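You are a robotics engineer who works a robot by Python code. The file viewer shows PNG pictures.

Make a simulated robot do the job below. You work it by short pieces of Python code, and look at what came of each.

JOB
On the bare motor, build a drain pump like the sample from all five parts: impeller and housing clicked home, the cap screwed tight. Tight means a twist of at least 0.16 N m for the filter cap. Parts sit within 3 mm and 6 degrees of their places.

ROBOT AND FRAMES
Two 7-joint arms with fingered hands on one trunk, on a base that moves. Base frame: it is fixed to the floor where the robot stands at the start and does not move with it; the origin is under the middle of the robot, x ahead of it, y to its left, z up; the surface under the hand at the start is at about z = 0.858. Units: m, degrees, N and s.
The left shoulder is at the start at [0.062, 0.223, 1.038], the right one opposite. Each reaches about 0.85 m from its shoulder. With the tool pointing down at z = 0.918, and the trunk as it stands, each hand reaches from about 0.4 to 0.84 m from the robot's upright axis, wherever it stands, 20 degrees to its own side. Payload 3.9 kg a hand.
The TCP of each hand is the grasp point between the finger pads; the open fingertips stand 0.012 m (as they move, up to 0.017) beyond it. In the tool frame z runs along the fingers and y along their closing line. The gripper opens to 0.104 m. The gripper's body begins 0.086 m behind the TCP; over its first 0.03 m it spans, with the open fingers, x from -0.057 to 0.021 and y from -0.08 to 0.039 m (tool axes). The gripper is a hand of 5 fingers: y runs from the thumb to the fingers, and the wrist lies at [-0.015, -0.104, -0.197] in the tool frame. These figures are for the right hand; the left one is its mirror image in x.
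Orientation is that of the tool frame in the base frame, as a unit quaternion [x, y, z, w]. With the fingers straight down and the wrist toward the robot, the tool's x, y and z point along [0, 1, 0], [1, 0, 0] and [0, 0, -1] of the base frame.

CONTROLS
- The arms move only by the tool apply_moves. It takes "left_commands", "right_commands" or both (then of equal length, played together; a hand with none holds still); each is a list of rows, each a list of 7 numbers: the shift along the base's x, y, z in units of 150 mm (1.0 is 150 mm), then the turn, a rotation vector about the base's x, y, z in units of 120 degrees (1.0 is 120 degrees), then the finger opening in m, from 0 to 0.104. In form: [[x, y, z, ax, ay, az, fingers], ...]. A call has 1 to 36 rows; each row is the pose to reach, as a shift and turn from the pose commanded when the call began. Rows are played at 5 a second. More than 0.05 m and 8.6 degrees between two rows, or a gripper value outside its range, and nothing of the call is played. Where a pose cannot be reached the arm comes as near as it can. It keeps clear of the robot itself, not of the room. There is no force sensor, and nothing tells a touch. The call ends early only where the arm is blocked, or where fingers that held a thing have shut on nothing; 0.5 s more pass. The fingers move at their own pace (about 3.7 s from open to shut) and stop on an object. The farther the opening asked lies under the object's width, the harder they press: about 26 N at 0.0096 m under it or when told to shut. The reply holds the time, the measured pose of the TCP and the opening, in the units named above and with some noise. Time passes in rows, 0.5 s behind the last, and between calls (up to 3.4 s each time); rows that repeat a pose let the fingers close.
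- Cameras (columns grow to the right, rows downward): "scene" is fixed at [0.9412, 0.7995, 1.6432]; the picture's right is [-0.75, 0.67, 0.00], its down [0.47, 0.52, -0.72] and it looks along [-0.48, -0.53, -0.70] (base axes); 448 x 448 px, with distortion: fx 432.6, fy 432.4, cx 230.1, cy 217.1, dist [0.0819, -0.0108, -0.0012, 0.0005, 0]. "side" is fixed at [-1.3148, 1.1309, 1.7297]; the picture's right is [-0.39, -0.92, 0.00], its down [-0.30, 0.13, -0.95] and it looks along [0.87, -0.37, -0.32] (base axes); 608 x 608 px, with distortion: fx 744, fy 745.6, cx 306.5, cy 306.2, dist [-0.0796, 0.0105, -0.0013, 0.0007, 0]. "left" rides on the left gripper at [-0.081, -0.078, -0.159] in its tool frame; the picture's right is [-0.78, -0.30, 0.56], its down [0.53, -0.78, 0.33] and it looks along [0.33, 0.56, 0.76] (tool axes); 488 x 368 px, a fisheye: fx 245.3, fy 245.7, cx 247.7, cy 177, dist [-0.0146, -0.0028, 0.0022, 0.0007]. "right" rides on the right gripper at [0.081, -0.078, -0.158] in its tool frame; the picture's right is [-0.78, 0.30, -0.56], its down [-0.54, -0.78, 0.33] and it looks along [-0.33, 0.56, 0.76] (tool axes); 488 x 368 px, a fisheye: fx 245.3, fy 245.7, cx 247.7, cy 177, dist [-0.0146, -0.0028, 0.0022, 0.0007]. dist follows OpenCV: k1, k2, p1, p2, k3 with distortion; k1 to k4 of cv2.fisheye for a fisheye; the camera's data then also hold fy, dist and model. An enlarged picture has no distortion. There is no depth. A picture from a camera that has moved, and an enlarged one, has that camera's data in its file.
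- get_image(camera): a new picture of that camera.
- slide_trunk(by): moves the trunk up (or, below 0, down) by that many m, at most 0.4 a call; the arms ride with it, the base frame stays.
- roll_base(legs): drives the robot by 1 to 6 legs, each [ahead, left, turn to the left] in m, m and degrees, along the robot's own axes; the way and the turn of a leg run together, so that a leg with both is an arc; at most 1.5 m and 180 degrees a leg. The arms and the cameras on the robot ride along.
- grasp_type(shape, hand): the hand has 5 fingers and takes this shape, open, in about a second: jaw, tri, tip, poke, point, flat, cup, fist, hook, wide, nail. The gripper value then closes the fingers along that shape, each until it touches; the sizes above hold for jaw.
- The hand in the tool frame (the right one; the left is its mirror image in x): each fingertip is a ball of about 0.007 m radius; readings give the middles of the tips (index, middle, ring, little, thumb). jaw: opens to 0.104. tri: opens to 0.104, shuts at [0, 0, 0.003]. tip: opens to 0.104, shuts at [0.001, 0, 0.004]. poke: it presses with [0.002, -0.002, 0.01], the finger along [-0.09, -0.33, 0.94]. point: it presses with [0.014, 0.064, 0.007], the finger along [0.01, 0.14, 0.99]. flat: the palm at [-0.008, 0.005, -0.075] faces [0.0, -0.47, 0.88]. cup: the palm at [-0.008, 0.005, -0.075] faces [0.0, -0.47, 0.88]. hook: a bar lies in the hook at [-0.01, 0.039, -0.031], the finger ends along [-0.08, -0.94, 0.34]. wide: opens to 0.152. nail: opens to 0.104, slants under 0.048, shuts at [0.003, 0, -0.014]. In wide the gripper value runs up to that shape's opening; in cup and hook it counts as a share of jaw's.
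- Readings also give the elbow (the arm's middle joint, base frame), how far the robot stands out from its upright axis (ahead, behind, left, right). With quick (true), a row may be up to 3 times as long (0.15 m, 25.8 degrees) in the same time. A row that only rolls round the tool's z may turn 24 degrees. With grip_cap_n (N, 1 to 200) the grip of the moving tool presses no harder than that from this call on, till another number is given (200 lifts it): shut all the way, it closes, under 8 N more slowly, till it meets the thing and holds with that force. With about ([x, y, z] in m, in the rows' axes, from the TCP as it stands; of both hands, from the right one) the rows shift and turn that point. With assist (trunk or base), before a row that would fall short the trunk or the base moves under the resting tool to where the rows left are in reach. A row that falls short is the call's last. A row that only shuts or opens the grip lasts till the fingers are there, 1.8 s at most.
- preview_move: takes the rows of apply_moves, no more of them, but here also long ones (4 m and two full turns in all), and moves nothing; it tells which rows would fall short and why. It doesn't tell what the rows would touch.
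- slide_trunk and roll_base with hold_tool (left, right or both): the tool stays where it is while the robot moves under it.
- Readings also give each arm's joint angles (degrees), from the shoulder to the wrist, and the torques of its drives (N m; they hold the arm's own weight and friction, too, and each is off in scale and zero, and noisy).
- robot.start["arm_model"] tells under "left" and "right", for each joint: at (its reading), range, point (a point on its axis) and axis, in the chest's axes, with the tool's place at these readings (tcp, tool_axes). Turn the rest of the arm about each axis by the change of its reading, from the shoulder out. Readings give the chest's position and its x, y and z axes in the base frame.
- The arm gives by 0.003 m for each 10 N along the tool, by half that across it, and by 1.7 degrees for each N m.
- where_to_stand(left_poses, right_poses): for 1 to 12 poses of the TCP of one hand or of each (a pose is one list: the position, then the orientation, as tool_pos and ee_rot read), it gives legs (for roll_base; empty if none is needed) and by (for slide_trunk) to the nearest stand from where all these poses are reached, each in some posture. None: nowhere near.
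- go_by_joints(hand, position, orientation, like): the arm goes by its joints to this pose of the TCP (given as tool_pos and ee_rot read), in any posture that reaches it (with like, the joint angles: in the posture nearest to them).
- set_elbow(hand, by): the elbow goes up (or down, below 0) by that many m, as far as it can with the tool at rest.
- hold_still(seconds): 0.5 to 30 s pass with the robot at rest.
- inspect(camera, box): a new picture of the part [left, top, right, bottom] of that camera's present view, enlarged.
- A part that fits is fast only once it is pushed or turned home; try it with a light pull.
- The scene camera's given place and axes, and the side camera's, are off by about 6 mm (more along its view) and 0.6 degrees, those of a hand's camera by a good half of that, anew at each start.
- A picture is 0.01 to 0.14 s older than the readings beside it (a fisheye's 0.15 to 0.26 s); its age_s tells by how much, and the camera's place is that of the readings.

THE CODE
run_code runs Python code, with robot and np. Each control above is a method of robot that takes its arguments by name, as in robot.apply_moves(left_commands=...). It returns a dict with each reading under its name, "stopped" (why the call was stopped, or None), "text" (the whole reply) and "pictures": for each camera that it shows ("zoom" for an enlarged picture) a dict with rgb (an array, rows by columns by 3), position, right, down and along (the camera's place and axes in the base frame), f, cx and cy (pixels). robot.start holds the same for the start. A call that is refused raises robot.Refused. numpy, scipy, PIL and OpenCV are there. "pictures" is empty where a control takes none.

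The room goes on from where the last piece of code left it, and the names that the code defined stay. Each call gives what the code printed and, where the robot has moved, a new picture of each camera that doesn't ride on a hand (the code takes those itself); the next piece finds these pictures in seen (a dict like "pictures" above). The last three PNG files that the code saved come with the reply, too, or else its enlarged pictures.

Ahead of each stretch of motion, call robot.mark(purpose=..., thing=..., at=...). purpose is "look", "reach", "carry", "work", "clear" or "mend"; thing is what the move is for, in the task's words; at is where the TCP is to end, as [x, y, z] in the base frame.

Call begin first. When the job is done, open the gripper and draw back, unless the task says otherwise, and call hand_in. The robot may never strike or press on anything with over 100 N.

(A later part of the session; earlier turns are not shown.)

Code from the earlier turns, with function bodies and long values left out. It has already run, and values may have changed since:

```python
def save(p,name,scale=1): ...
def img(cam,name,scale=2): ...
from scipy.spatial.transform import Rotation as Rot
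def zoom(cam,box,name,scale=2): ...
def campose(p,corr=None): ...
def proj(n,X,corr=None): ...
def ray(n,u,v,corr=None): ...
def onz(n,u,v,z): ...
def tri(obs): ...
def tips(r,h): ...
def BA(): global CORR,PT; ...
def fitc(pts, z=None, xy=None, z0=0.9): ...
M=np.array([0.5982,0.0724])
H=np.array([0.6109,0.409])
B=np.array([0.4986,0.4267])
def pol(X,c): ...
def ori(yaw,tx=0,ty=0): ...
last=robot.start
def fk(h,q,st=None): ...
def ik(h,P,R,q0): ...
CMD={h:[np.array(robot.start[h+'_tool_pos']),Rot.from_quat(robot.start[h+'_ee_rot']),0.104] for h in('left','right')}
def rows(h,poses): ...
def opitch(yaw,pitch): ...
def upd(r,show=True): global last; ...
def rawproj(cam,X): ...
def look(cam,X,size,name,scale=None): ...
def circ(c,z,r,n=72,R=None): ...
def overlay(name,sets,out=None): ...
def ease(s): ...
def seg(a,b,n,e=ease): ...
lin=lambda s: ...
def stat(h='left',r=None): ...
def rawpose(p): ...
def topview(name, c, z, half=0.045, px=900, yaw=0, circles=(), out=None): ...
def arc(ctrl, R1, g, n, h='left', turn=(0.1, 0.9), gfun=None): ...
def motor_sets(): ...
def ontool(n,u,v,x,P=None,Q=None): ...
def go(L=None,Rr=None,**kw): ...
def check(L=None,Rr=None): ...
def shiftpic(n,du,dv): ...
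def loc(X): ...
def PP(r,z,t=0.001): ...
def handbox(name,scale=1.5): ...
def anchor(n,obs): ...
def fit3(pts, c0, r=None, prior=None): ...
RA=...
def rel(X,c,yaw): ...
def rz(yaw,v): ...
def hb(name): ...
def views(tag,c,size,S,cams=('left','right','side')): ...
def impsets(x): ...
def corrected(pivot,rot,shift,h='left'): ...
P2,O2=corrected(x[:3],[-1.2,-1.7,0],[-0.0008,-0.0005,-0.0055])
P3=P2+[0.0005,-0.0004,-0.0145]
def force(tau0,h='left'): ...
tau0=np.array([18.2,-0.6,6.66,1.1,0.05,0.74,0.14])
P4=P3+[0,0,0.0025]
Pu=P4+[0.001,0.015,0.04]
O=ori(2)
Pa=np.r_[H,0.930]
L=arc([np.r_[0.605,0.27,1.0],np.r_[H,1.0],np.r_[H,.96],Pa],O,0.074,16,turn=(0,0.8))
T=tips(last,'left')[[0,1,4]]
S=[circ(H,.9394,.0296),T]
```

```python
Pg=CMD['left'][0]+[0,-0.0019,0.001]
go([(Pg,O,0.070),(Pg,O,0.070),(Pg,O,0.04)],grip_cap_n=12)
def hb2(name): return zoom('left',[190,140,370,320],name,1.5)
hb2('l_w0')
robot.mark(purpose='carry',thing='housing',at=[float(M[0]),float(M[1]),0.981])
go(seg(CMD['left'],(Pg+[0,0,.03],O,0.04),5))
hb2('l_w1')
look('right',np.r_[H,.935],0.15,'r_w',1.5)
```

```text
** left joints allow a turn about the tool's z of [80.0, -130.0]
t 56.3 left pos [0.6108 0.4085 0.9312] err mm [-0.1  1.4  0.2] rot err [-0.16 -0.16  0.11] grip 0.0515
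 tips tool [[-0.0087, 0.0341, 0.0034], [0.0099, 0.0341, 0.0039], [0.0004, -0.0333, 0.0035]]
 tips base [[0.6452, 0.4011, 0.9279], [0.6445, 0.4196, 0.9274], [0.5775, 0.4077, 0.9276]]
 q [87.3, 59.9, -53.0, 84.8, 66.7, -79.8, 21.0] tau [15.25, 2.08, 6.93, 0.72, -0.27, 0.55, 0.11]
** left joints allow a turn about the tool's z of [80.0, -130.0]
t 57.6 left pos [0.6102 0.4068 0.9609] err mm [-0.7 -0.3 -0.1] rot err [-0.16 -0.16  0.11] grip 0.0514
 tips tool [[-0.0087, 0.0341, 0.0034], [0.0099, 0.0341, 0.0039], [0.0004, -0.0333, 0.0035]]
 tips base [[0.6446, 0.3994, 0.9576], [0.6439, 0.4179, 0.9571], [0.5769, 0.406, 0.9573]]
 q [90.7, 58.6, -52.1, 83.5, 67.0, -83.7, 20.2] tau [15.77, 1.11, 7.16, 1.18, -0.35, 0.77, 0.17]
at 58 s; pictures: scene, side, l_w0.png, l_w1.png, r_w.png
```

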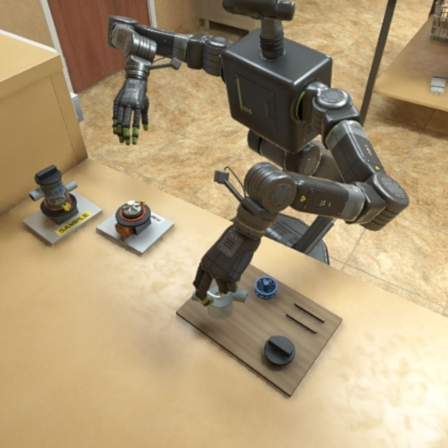

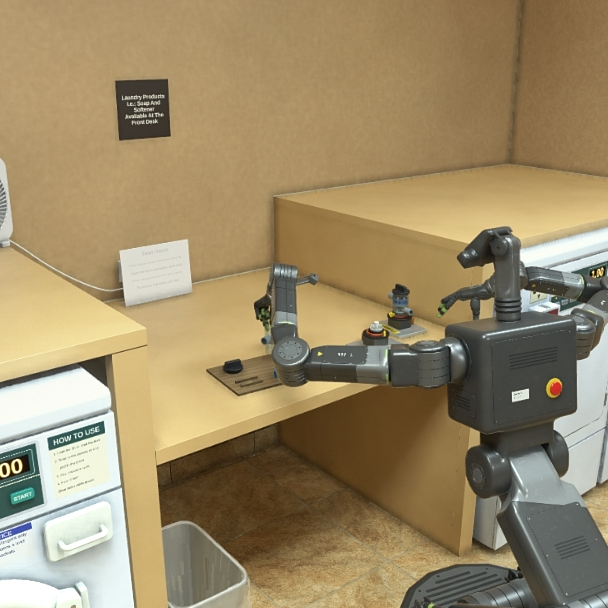

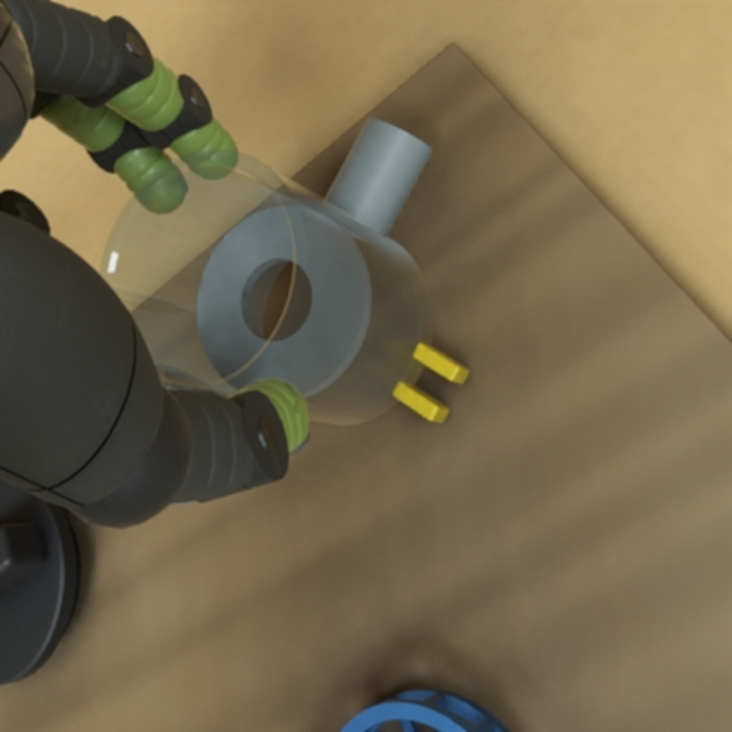

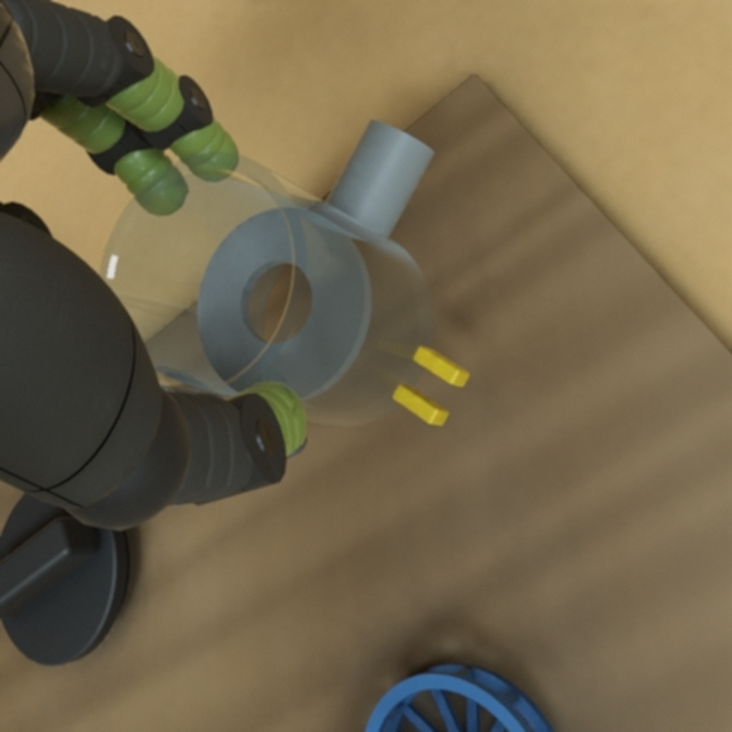

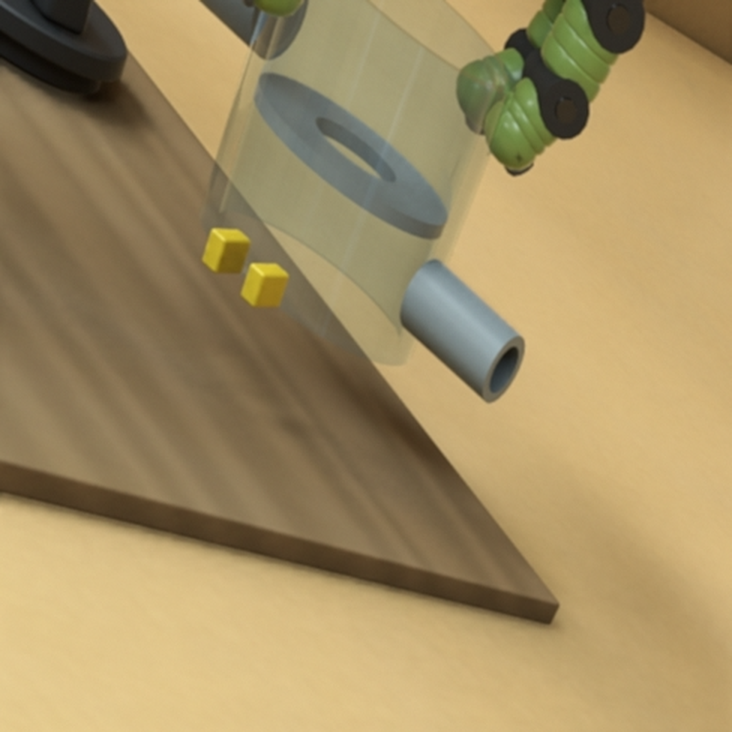

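```python
p0=CMD['left'][0]; O=ori(-19.7); Pm=np.r_[M+[0,-0.001],1.001]
L=arc([p0+[0,-.02,.05],np.r_[M+[0.002,.12],1.05],Pm+[0,0,.05],Pm+[0,0,.03],Pm],O,0.04,18,turn=(0,0.8))
print(np.array([l[0] for l in L])[-8:])
check(L); go(L)
def housesets(x):
    Rm=Rot.from_rotvec([x[3],x[4],0]); nz=Rm.apply([0,0,1]); o=[]
    for r,dz,n in [(.0295,0,60),(.0256,.0375,48),(.0295,.0744,60)]:
        c=x[:3]+nz*dz; o.append(circ(c,c[2],r,n,Rm))
    return o
views('x',np.r_[M,.955],0.145,[circ(M,.9098,.0418)]+housesets(np.r_[M,.935,0,0]),cams=('scene','left','right','side'))
```

```text
[[0.6004 0.1661 1.0469]
 [0.5995 0.135  1.0487]
 [0.5988 0.1069 1.0481]
 [0.5984 0.0832 1.043 ]
 [0.5982 0.0725 1.0274]
 [0.5982 0.0715 1.0129]
 [0.5982 0.0714 1.004 ]
 [0.5982 0.0714 1.001 ]]
** left joints allow a turn about the tool's z of [100.0, -120.0]
t 62.3 left pos [0.5984 0.0739 0.9993] err mm [ 0.2  2.5 -1.7] rot err [-0.09 -0.07 -0.09] grip 0.0514
 tips tool [[-0.0087, 0.0341, 0.0034], [0.0099, 0.0341, 0.0039], [0.0004, -0.0333, 0.0035]]
 tips base [[0.6275, 0.0542, 0.996], [0.6338, 0.0717, 0.9954], [0.5672, 0.0855, 0.9957]]
 q [100.5, 25.4, -59.6, 88.6, 64.6, -91.2, 36.3] tau [18.42, -0.2, 7.29, 0.51, -0.5, 0.77, 0.18]
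at 62 s; pictures: scene, side, l_x.png, r_x.png, d_x.png
```

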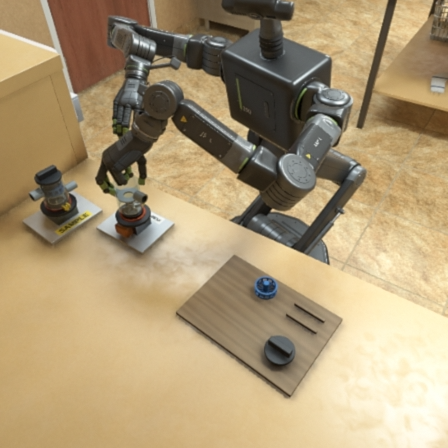

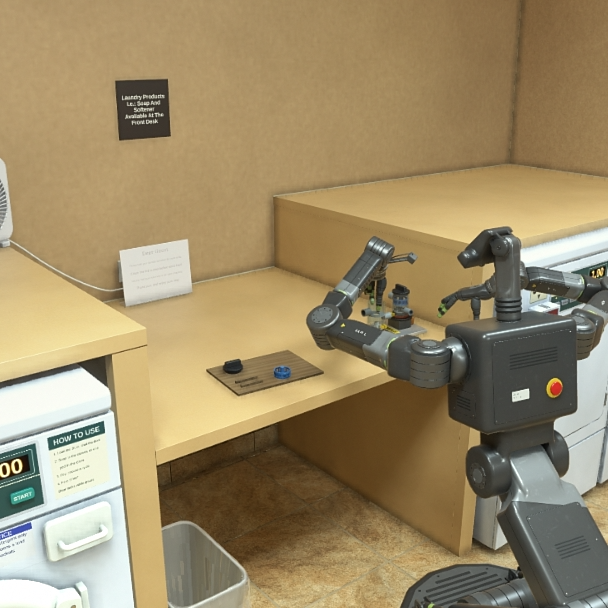

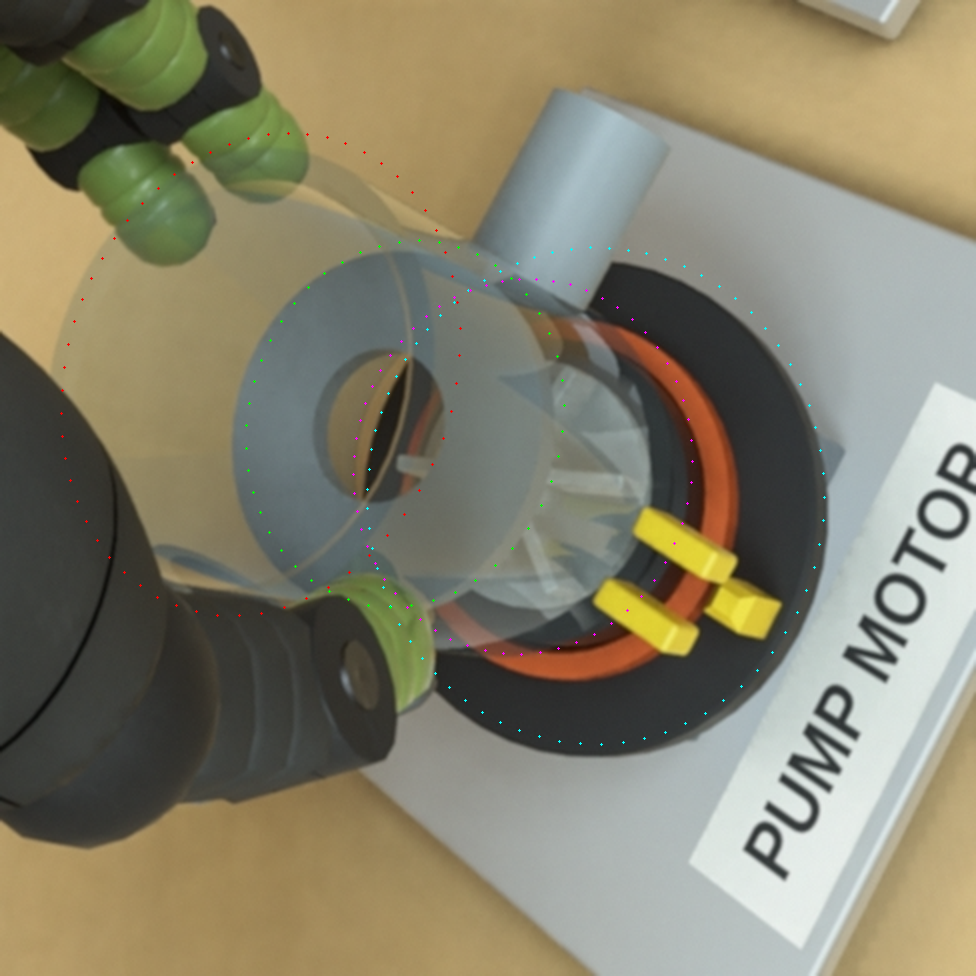

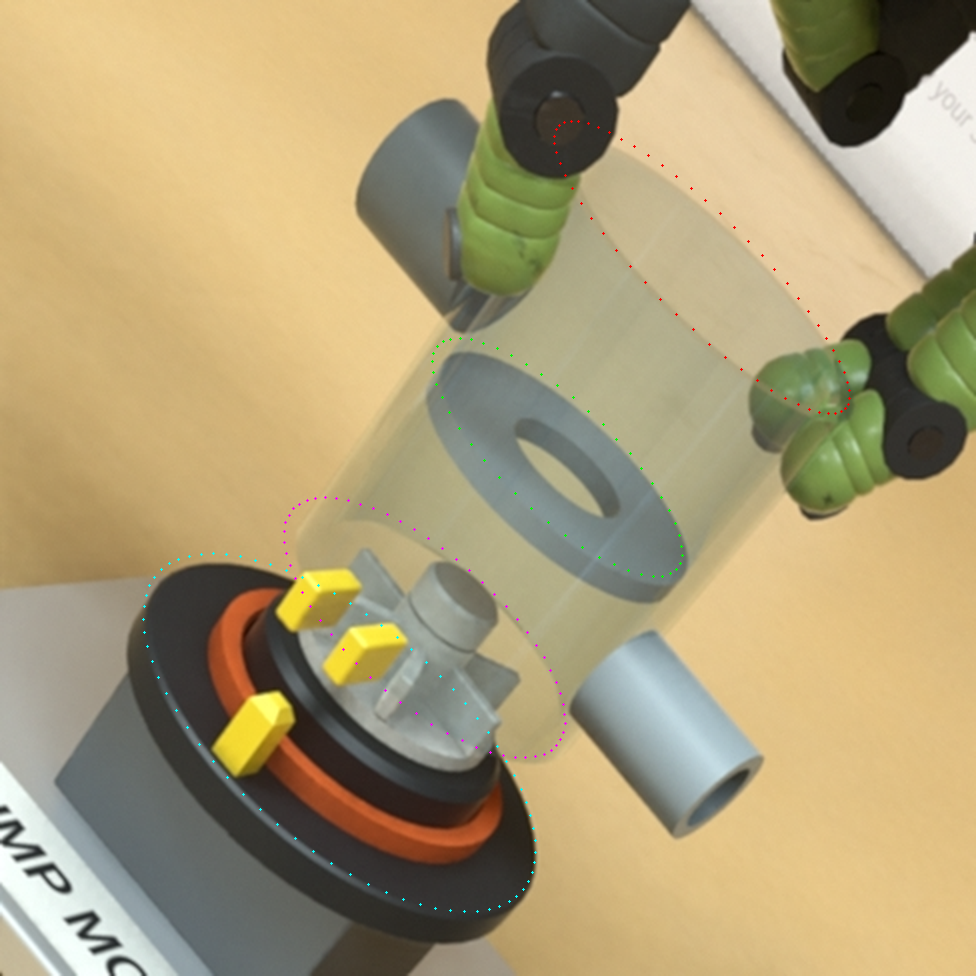

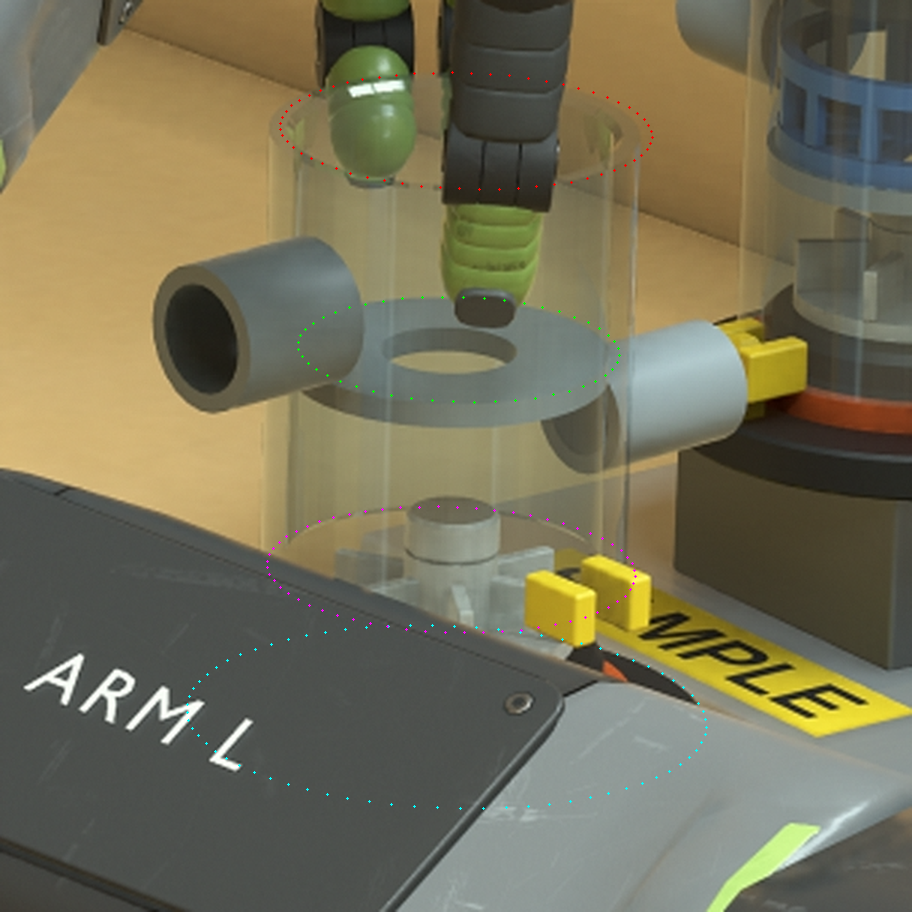

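```python
anchor('r_x',[(RA['blockL'],55,782),(RA['lugL'],212,749),(RA['lugR'],238,777),(RA['lugT'],278,691)])
anchor('l_x',[(PT['Ptr'],936,382),(PT['Ptl'],689,864),(PT['Pbl'],802,949)])
pts=[('d_x',[(382,350),(517,352),(450,327),(450,374)],.0108,.0375),('d_x',[(450,298),(450,403),(608,352)],.0256,.0375),('d_x',[(269,125),(641,135),(450,74)],.0295,.0744),('d_x',[(450,508)],.0275,0),
('r_x',[(465,352),(688,560),(580,410)],.0256,.0375),('r_x',[(525,418),(618,507)],.0108,.0375),('r_x',[(700,205),(650,170)],.0295,.0744),('r_x',[(535,763),(296,545)],.0295,0),
('l_x',[(233,440),(410,250),(290,305),(260,540)],.0256,.0375),('l_x',[(314,428),(390,349),(372,503)],.0108,.0375),('l_x',[(55,350),(120,215)],.0295,.0744)]
x=fit3(pts,np.r_[M,.935])
f1=tri([('l_x',675,638),('r_x',303,581),('d_x',586,596)]); f2=tri([('l_x',714,566),('r_x',349,635),('d_x',644,578)])
print(pol(f1,x[:2]),pol(f2,x[:2]),pol((f1+f2)/2,x[:2]))
for n in ('s_x','l_x','r_x'): overlay(n,[circ(M,.9098,.0418)]+housesets(x))
```

```text
r_x shift [ 0.9 10.4] [[0.2, -0.3], [0.5, -1.0], [-0.1, 0.4], [-0.6, 0.9]]
l_x shift [-8.  14.1] [[0.7, -0.9], [-0.8, 0.6], [0.1, 0.2]]
centre [0.6003 0.0726 0.9345] off M mm [2.14 0.23] tilt rotvec deg [-0.6 -0.2] res [ 0.1  0.2 -0.8  2.6 -2.3  0.2 -1.8  0.4  0.1 -2.1  1.1  0.7  1.   2.4  2.2 -0.1  1.4 -0.9 -5.9 -4.3 -1.8  0.7 -3.6 -4.7 -0.3  0.9  0.6 -0.6  4.3]
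(np.float64(184.4), np.float64(0.0415), np.float64(0.9433)) (np.float64(200.3), np.float64(0.0418), np.float64(0.944)) (np.float64(192.4), np.float64(0.0413), np.float64(0.9436))
at 62 s; pictures: s_x.png, l_x.png, r_x.png
```

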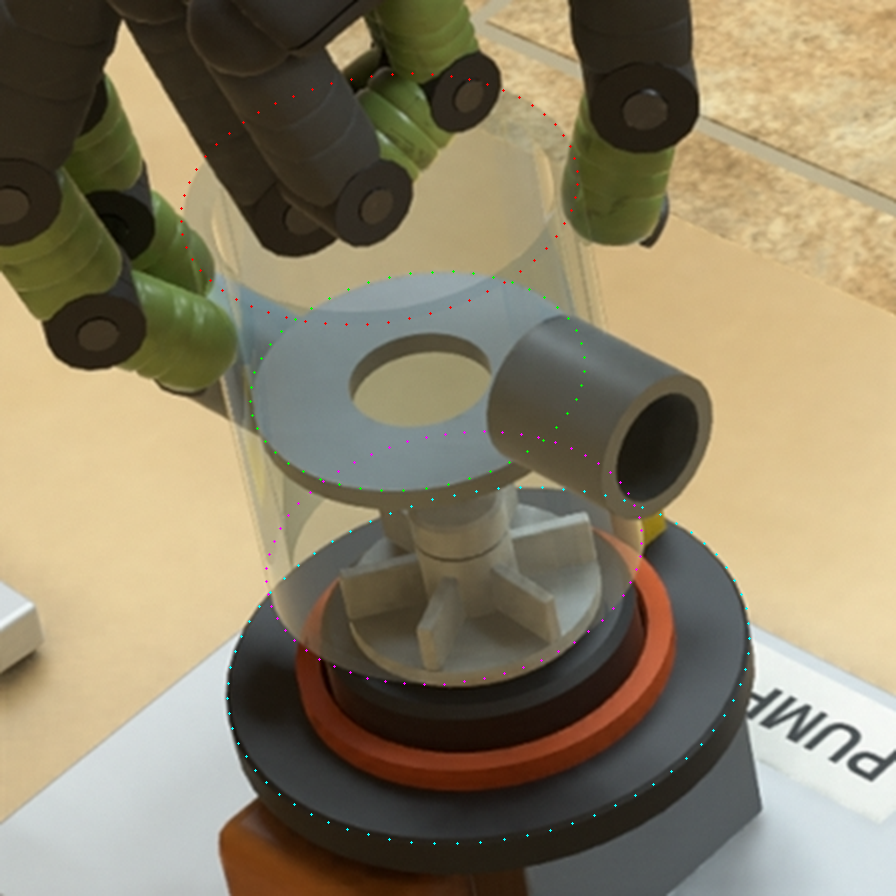

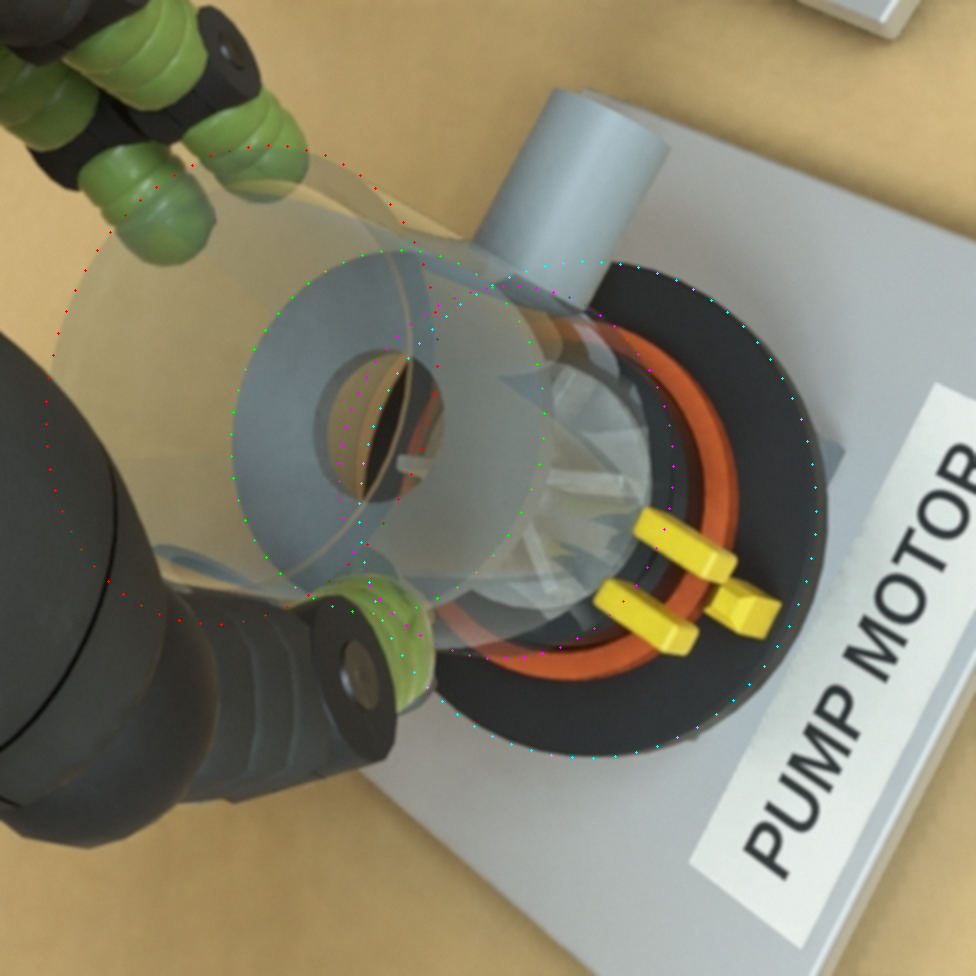

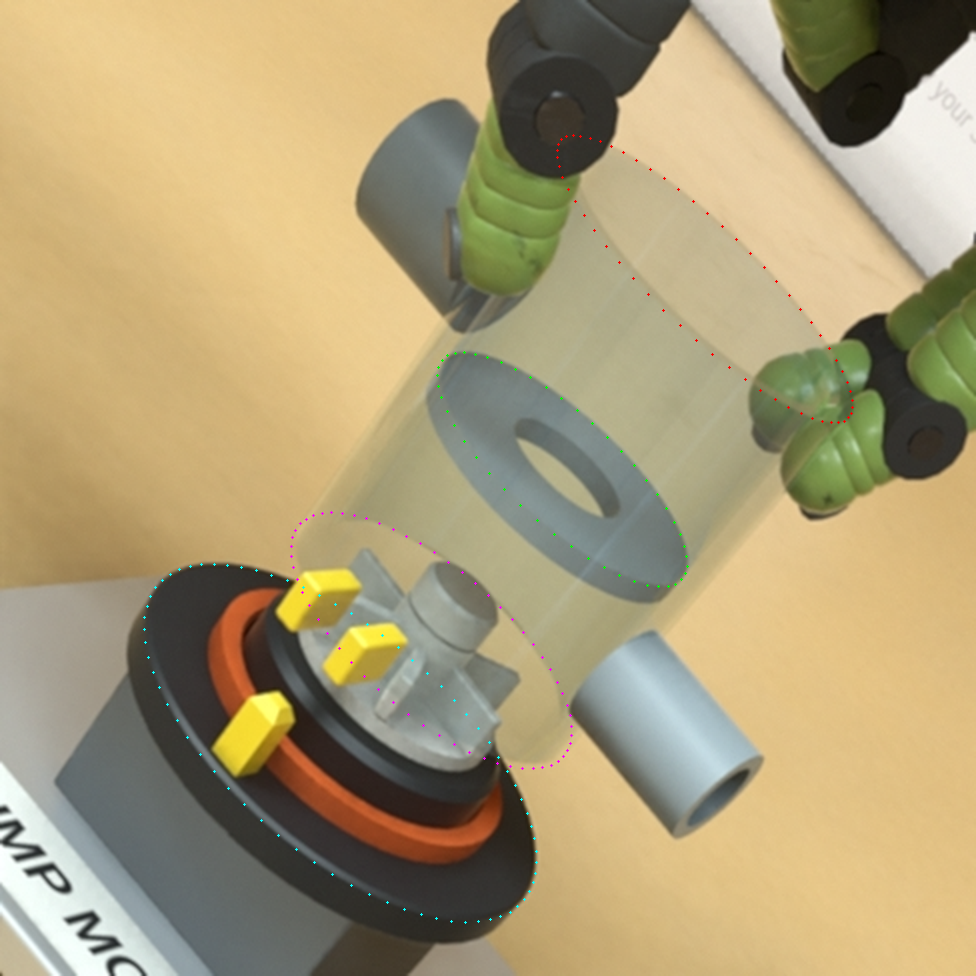

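```python
tau0=np.array(last['left_joint torques'])
P2,O2=corrected(x[:3],[0.5,0.1,1.7],[-0.0019,-0.0001,-0.007])
P3=P2+[0,0,-0.012]
robot.mark(purpose='carry',thing='housing',at=P3.tolist())
a=(P2,O2,0.04)
go(seg(CMD['left'],a,3,lin)+seg(a,(P3,O2,0.04),6,lambda s:np.sin(s*np.pi/2)*0.5+s*0.5)); force(tau0)
views('y',np.r_[M,.945],0.135,housesets(np.r_[M,.915,0,0]),cams=('scene','left','right'))
```

```text
** left joints allow a turn about the tool's z of [100.0, -120.0]
t 64.6 left pos [0.5958 0.0716 0.9816] err mm [-0.7  0.9 -0.4] rot err [0.03 0.14 0.02] grip 0.0514
 tips tool [[-0.0087, 0.0341, 0.0034], [0.0099, 0.0341, 0.0039], [0.0004, -0.0333, 0.0035]]
 tips base [[0.6255, 0.0528, 0.9779], [0.6313, 0.0705, 0.9775], [0.5642, 0.0823, 0.9783]]
 q [98.8, 25.5, -60.7, 90.5, 62.6, -91.2, 39.0] tau [18.34, -0.59, 6.88, 0.03, -0.34, 0.6, 0.11]
force by hand [-0.5  0.3 -0.9] dtau [-0.08 -0.39 -0.41 -0.48  0.16 -0.17 -0.07]
at 65 s; pictures: scene, side, s_y.png, l_y.png, r_y.png
```

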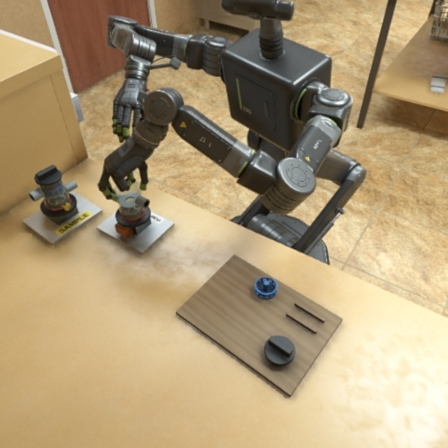

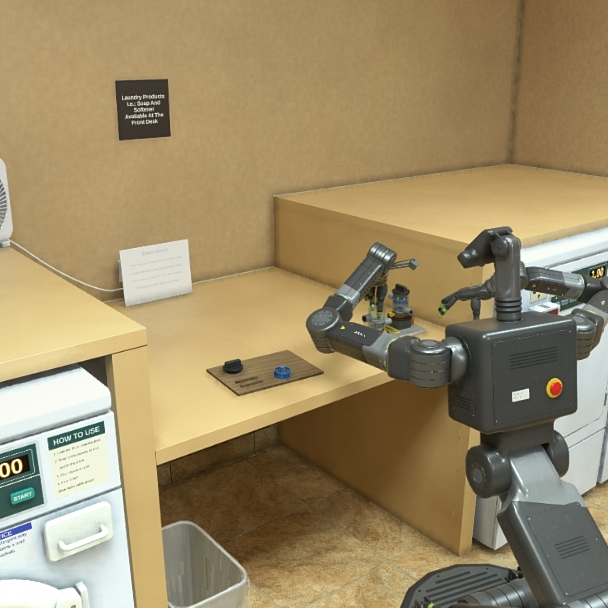

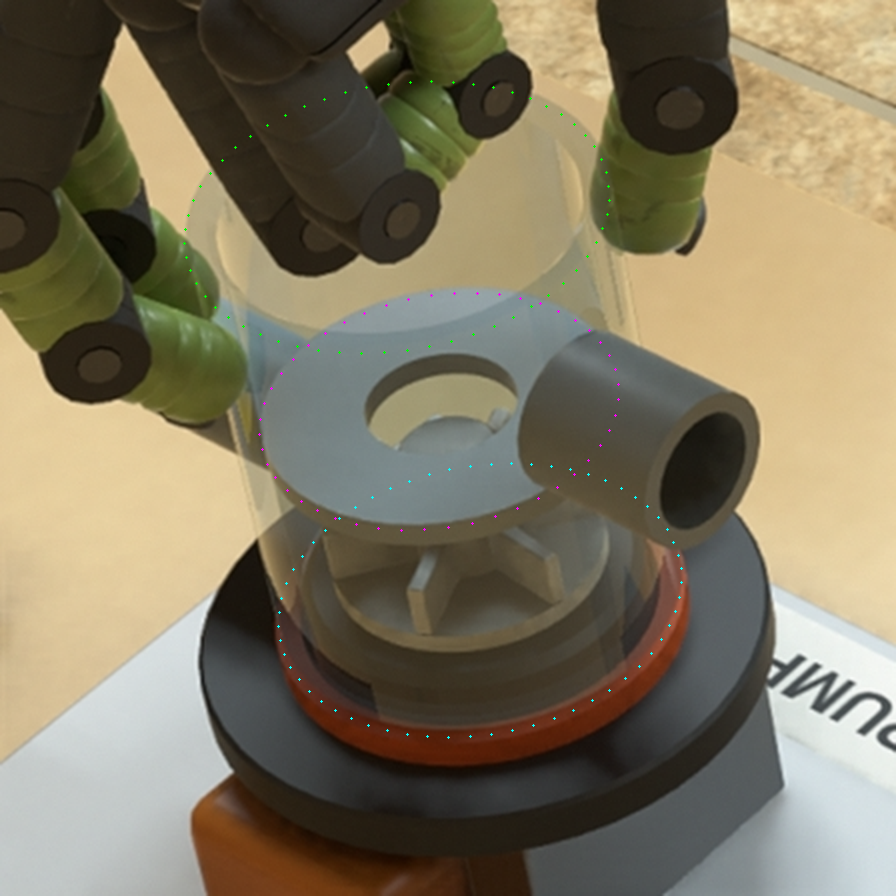

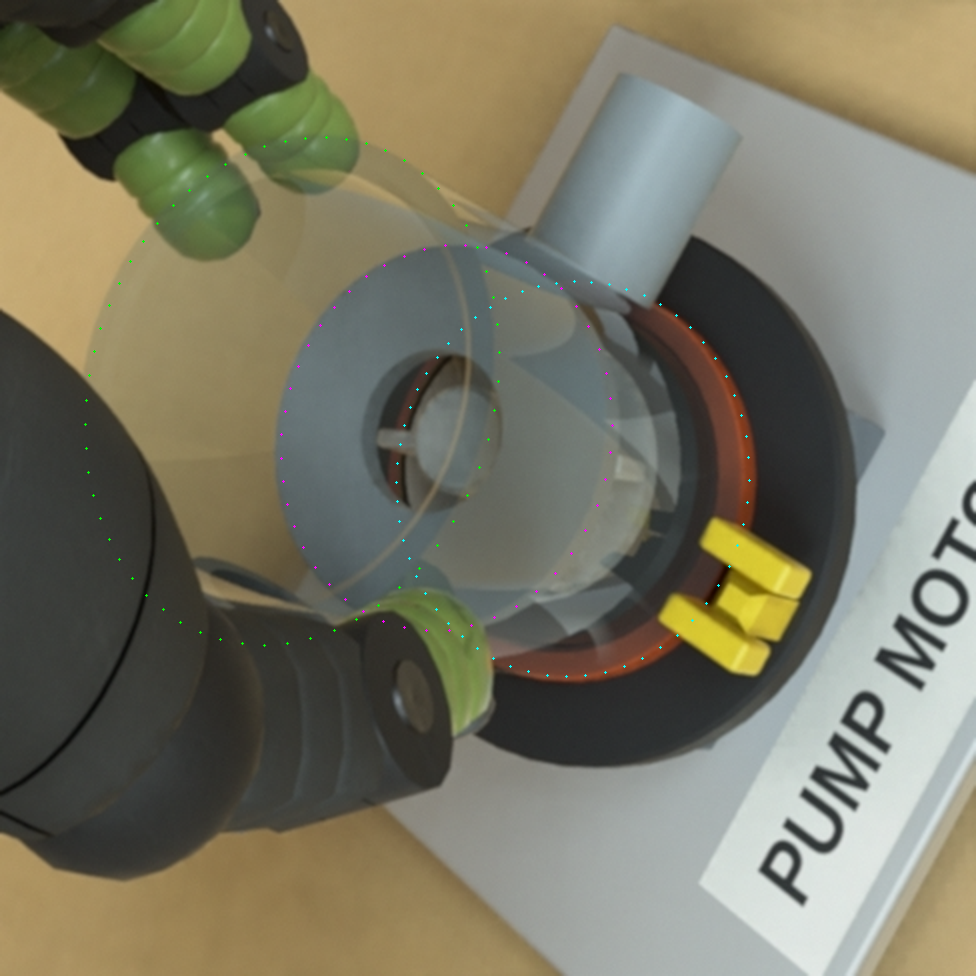

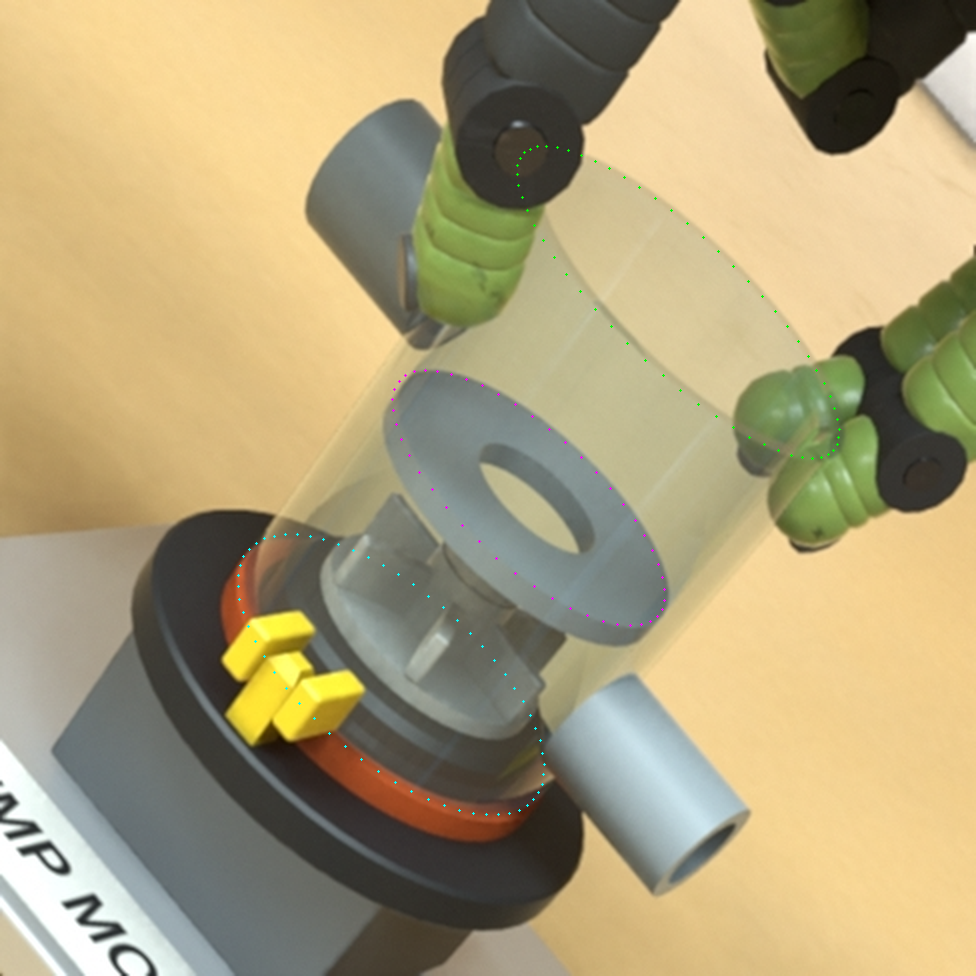

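```python
robot.mark(purpose='work',thing='housing',at=(P3+[0,0,-.002]).tolist())
go(seg(CMD['left'],(P3+[0,0,-0.011],O2,0.04),6),grip_cap_n=20); force(tau0)
views('z',np.r_[M,.945],0.135,housesets(np.r_[M,.915,0,0]),cams=('scene','right'))
```

```text
** left joints allow a turn about the tool's z of [110.0, -120.0]
t 66.1 left pos [0.5975 0.0712 0.9802] err mm [1.  0.5 9.2] rot err [-0.2  -0.32  0.02] grip 0.049
 tips tool [[-0.0087, 0.0341, 0.0034], [0.0099, 0.0341, 0.0039], [0.0014, -0.0319, 0.0029]]
 tips base [[0.6273, 0.0524, 0.9768], [0.633, 0.0701, 0.9764], [0.5676, 0.0824, 0.9772]]
 q [98.2, 25.6, -60.7, 90.8, 62.0, -90.6, 39.2] tau [10.39, -2.53, 1.7, -0.06, 0.85, -0.3, 0.04]
force by hand [ -0.9  -2.2 -15.5] dtau [-8.03 -2.33 -5.59 -0.57  1.35 -1.07 -0.14]
at 66 s; pictures: scene, side, s_z.png, r_z.png
```

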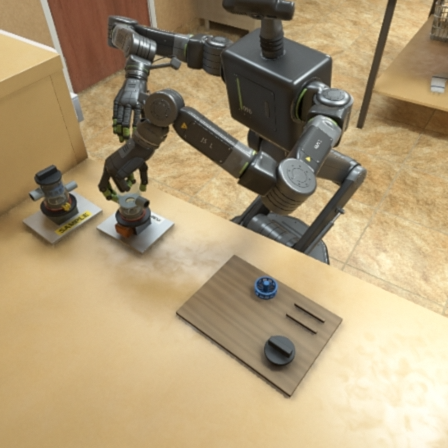

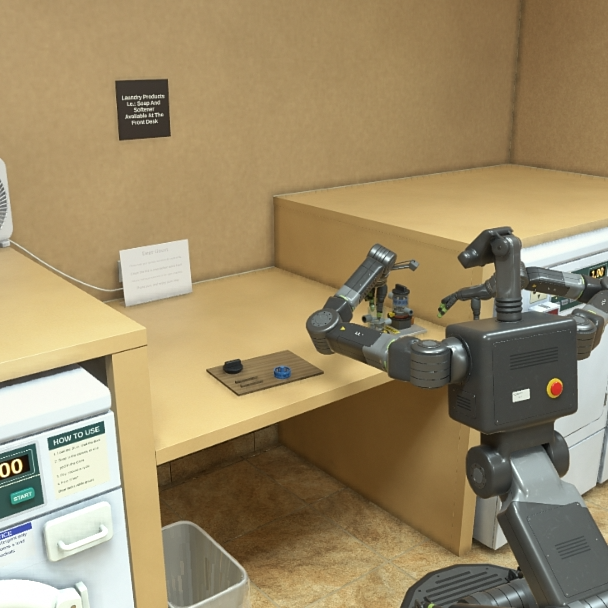

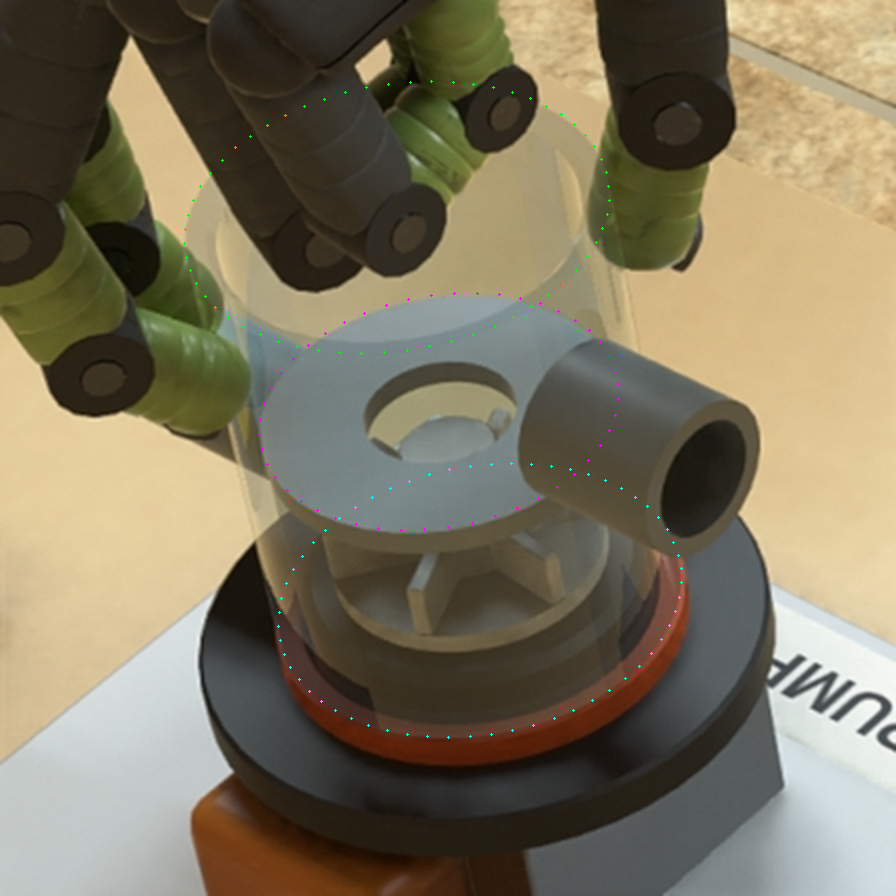

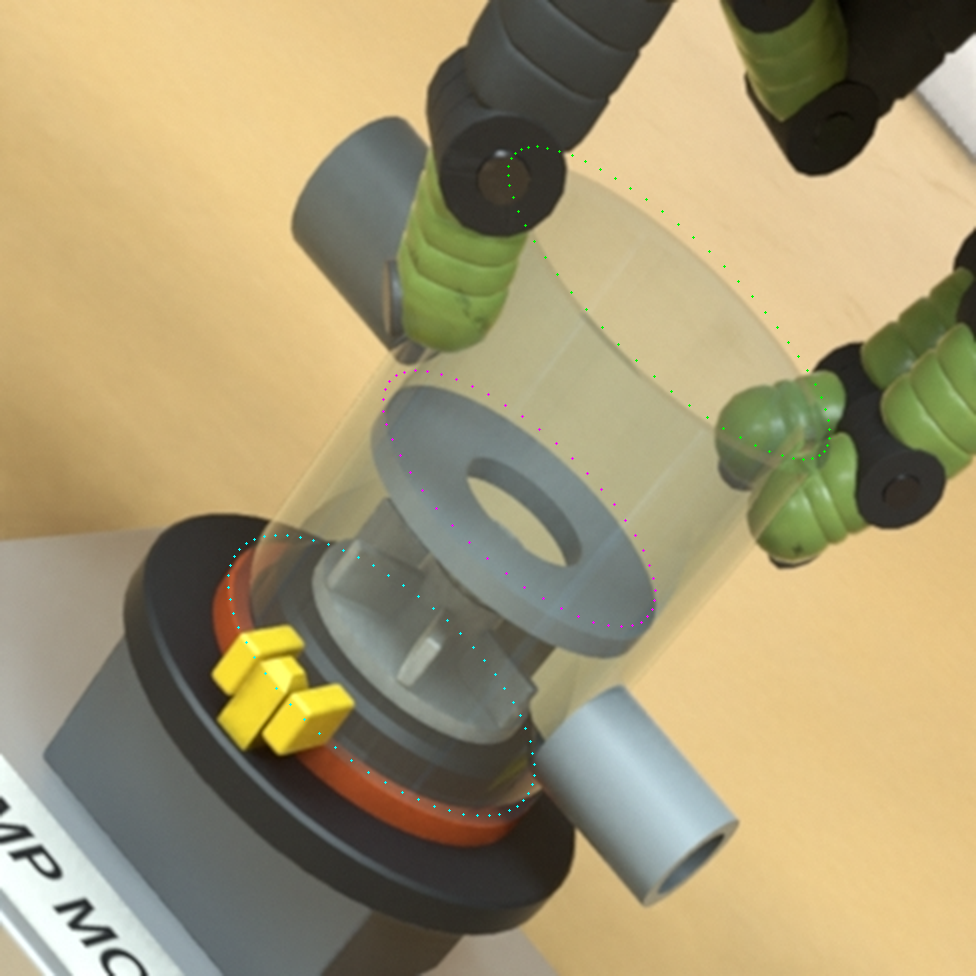

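```python
P4=P3+[0,0,0.0022]
robot.mark(purpose='work',thing='housing',at=P4.tolist())
go(seg(CMD['left'],(P4,O2,0.04),5),grip_cap_n=6); force(tau0)
views('aa',np.r_[M,.945],0.135,housesets(np.r_[M,.915,0,0]),cams=('scene','right'))
```

```text
** left joints allow a turn about the tool's z of [100.0, -120.0]
t 67.5 left pos [0.5966 0.0719 0.9817] err mm [ 0.1  1.2 -2.5] rot err [ 0.06  0.3  -0.07] grip 0.0524
 tips tool [[-0.0089, 0.0339, 0.0048], [0.0088, 0.0355, 0.004], [0.0006, -0.0329, 0.003]]
 tips base [[0.626, 0.053, 0.9765], [0.633, 0.0693, 0.9774], [0.5655, 0.0827, 0.979]]
 q [98.7, 25.5, -60.5, 90.6, 62.6, -91.5, 39.0] tau [20.74, -0.4, 8.54, 1.51, -0.03, 0.49, 0.15]
force by hand [-4.7  1.1  4.3] dtau [ 2.32 -0.2   1.25  1.    0.47 -0.28 -0.03]
at 68 s; pictures: scene, side, s_aa.png, r_aa.png
```

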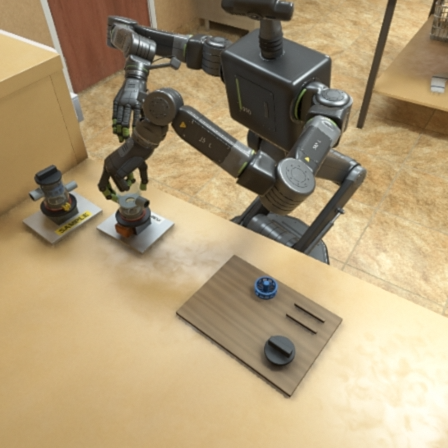

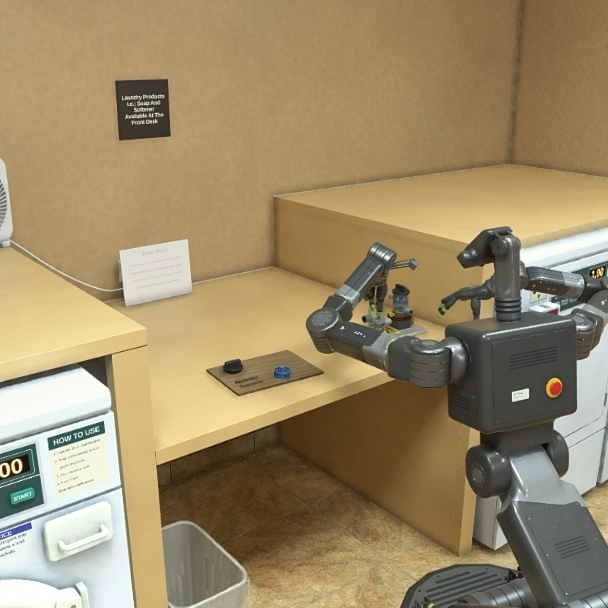

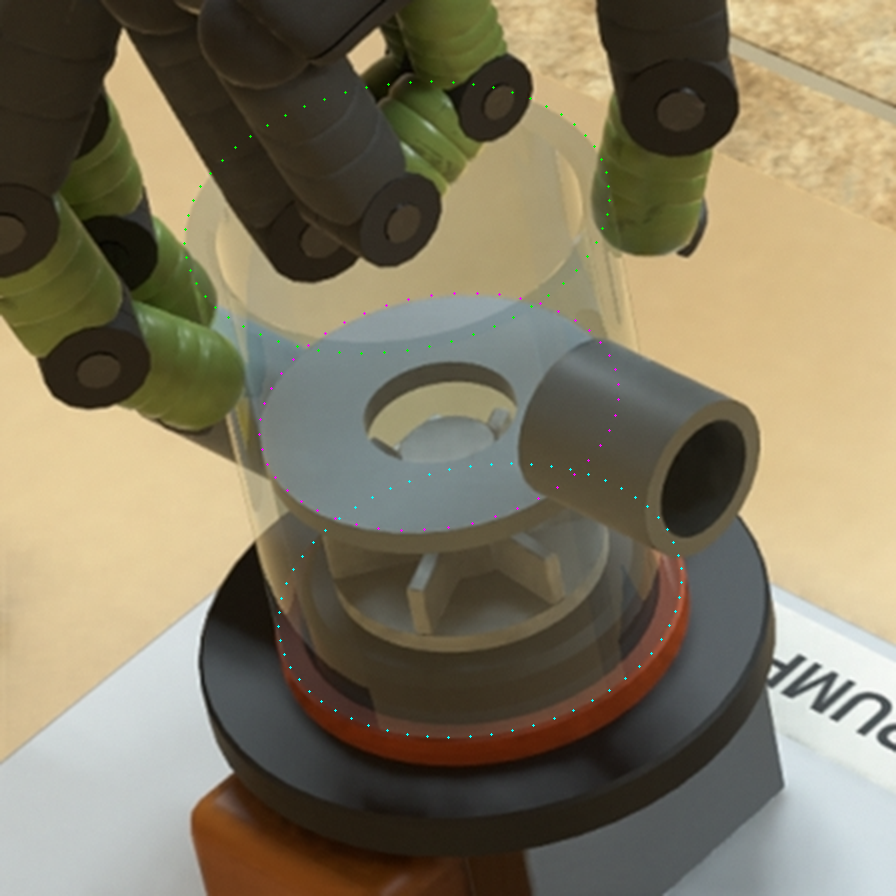

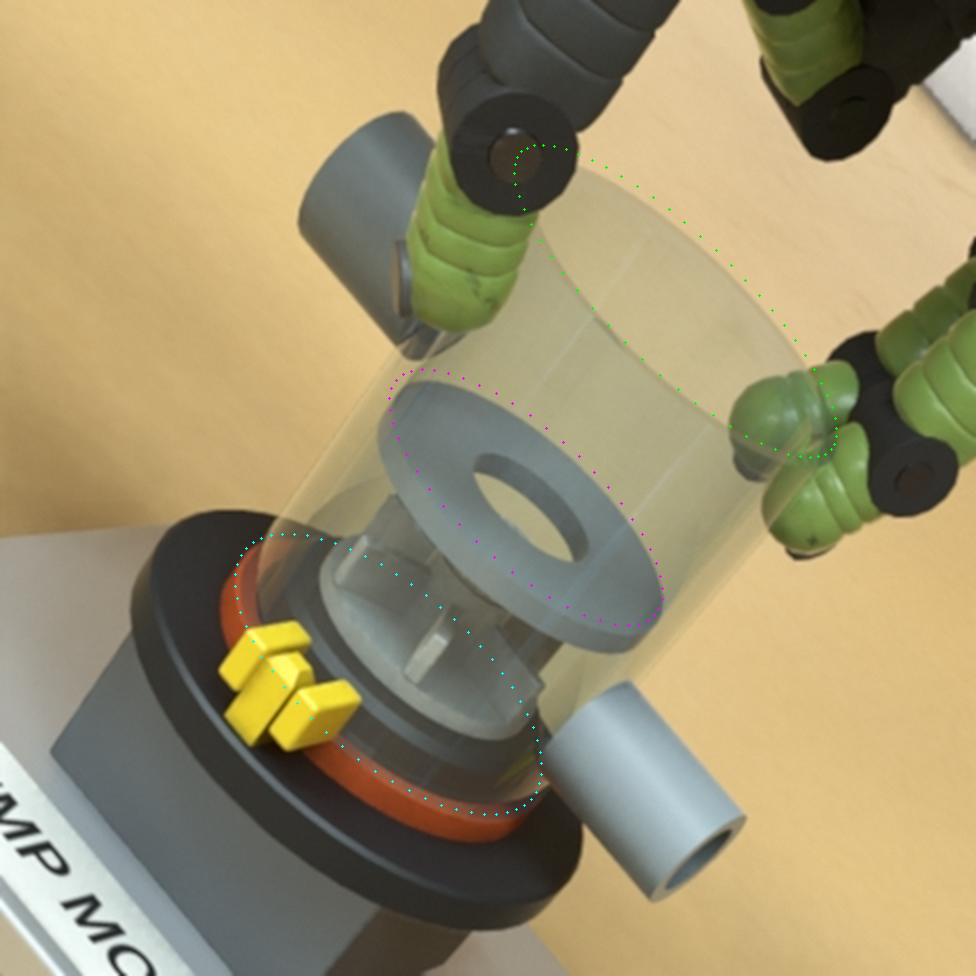

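```python
O=opitch(-45,3); Pa=np.r_[B,0.904]+rz(-45,[-0.002,0,0])
robot.mark(purpose='clear',thing='housing',at=(P4+[0,0,.035]).tolist())
go([(P4+[0,0,-.001],O2,0.076),(P4+[0,0,-.002],O2,0.076),(P4+[0,0,-.001],O2,0.076),(P4+[0,0,.004],O2,0.076),(P4+[0,0,.018],O2,0.076),(P4+[0,0.003,.035],O2,0.076)])
robot.mark(purpose='reach',thing='filter basket',at=[float(B[0]),float(B[1]),0.892])
L=arc([np.r_[0.575,0.16,1.05],np.r_[B+[.005,-.02],0.99],Pa+[0,0,.03],Pa],O,0.013,15,turn=(0.05,0.85),gfun=lambda e:0.076 if e<0.04 else 0.013)
check(L); go(L)
T=tips(last,'left')[[0,1,4]]
views('ab',np.r_[B,.887],0.10,[circ(B,.8834,.0242),circ(B,.8921,.006,16),T],cams=('left','right','scene'))
```

```text
** left joints allow a turn about the tool's z of [100.0, -110.0]
t 69.2 left pos [0.5966 0.0738 1.0187] err mm [ 0.1  0.1 -0.5] rot err [ 0.06  0.3  -0.07] grip 0.0787
 tips tool [[-0.0088, 0.0451, 0.0048], [0.0078, 0.0465, 0.0048], [-0.0004, -0.0458, 0.0032]]
 tips base [[0.6367, 0.0515, 1.0134], [0.6432, 0.0668, 1.0135], [0.5529, 0.0877, 1.0159]]
 q [102.4, 24.0, -58.7, 87.1, 64.6, -94.2, 37.1] tau [18.39, -0.82, 6.57, 0.39, -0.53, 0.64, 0.14]
** left joints allow a turn about the tool's z of [130.0, -210.0]
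t 73.2 left pos [0.498  0.4308 0.9045] err mm [0.8 2.7 0.5] rot err [-0.03  0.12  0.07] grip 0.0116
 tips tool [[-0.0083, 0.0138, 0.0054], [0.0073, 0.0134, 0.0044], [-0.0005, -0.0151, 0.0034]]
 tips base [[0.5021, 0.415, 0.8998], [0.5128, 0.4264, 0.9008], [0.4871, 0.441, 0.9003]]
 q [66.9, 77.9, -39.1, 89.9, 106.6, -75.3, -36.5] tau [10.66, 7.1, 7.46, 0.61, 0.38, 0.6, 0.16]
at 73 s; pictures: scene, side, l_ab.png, r_ab.png, s_ab.png
```

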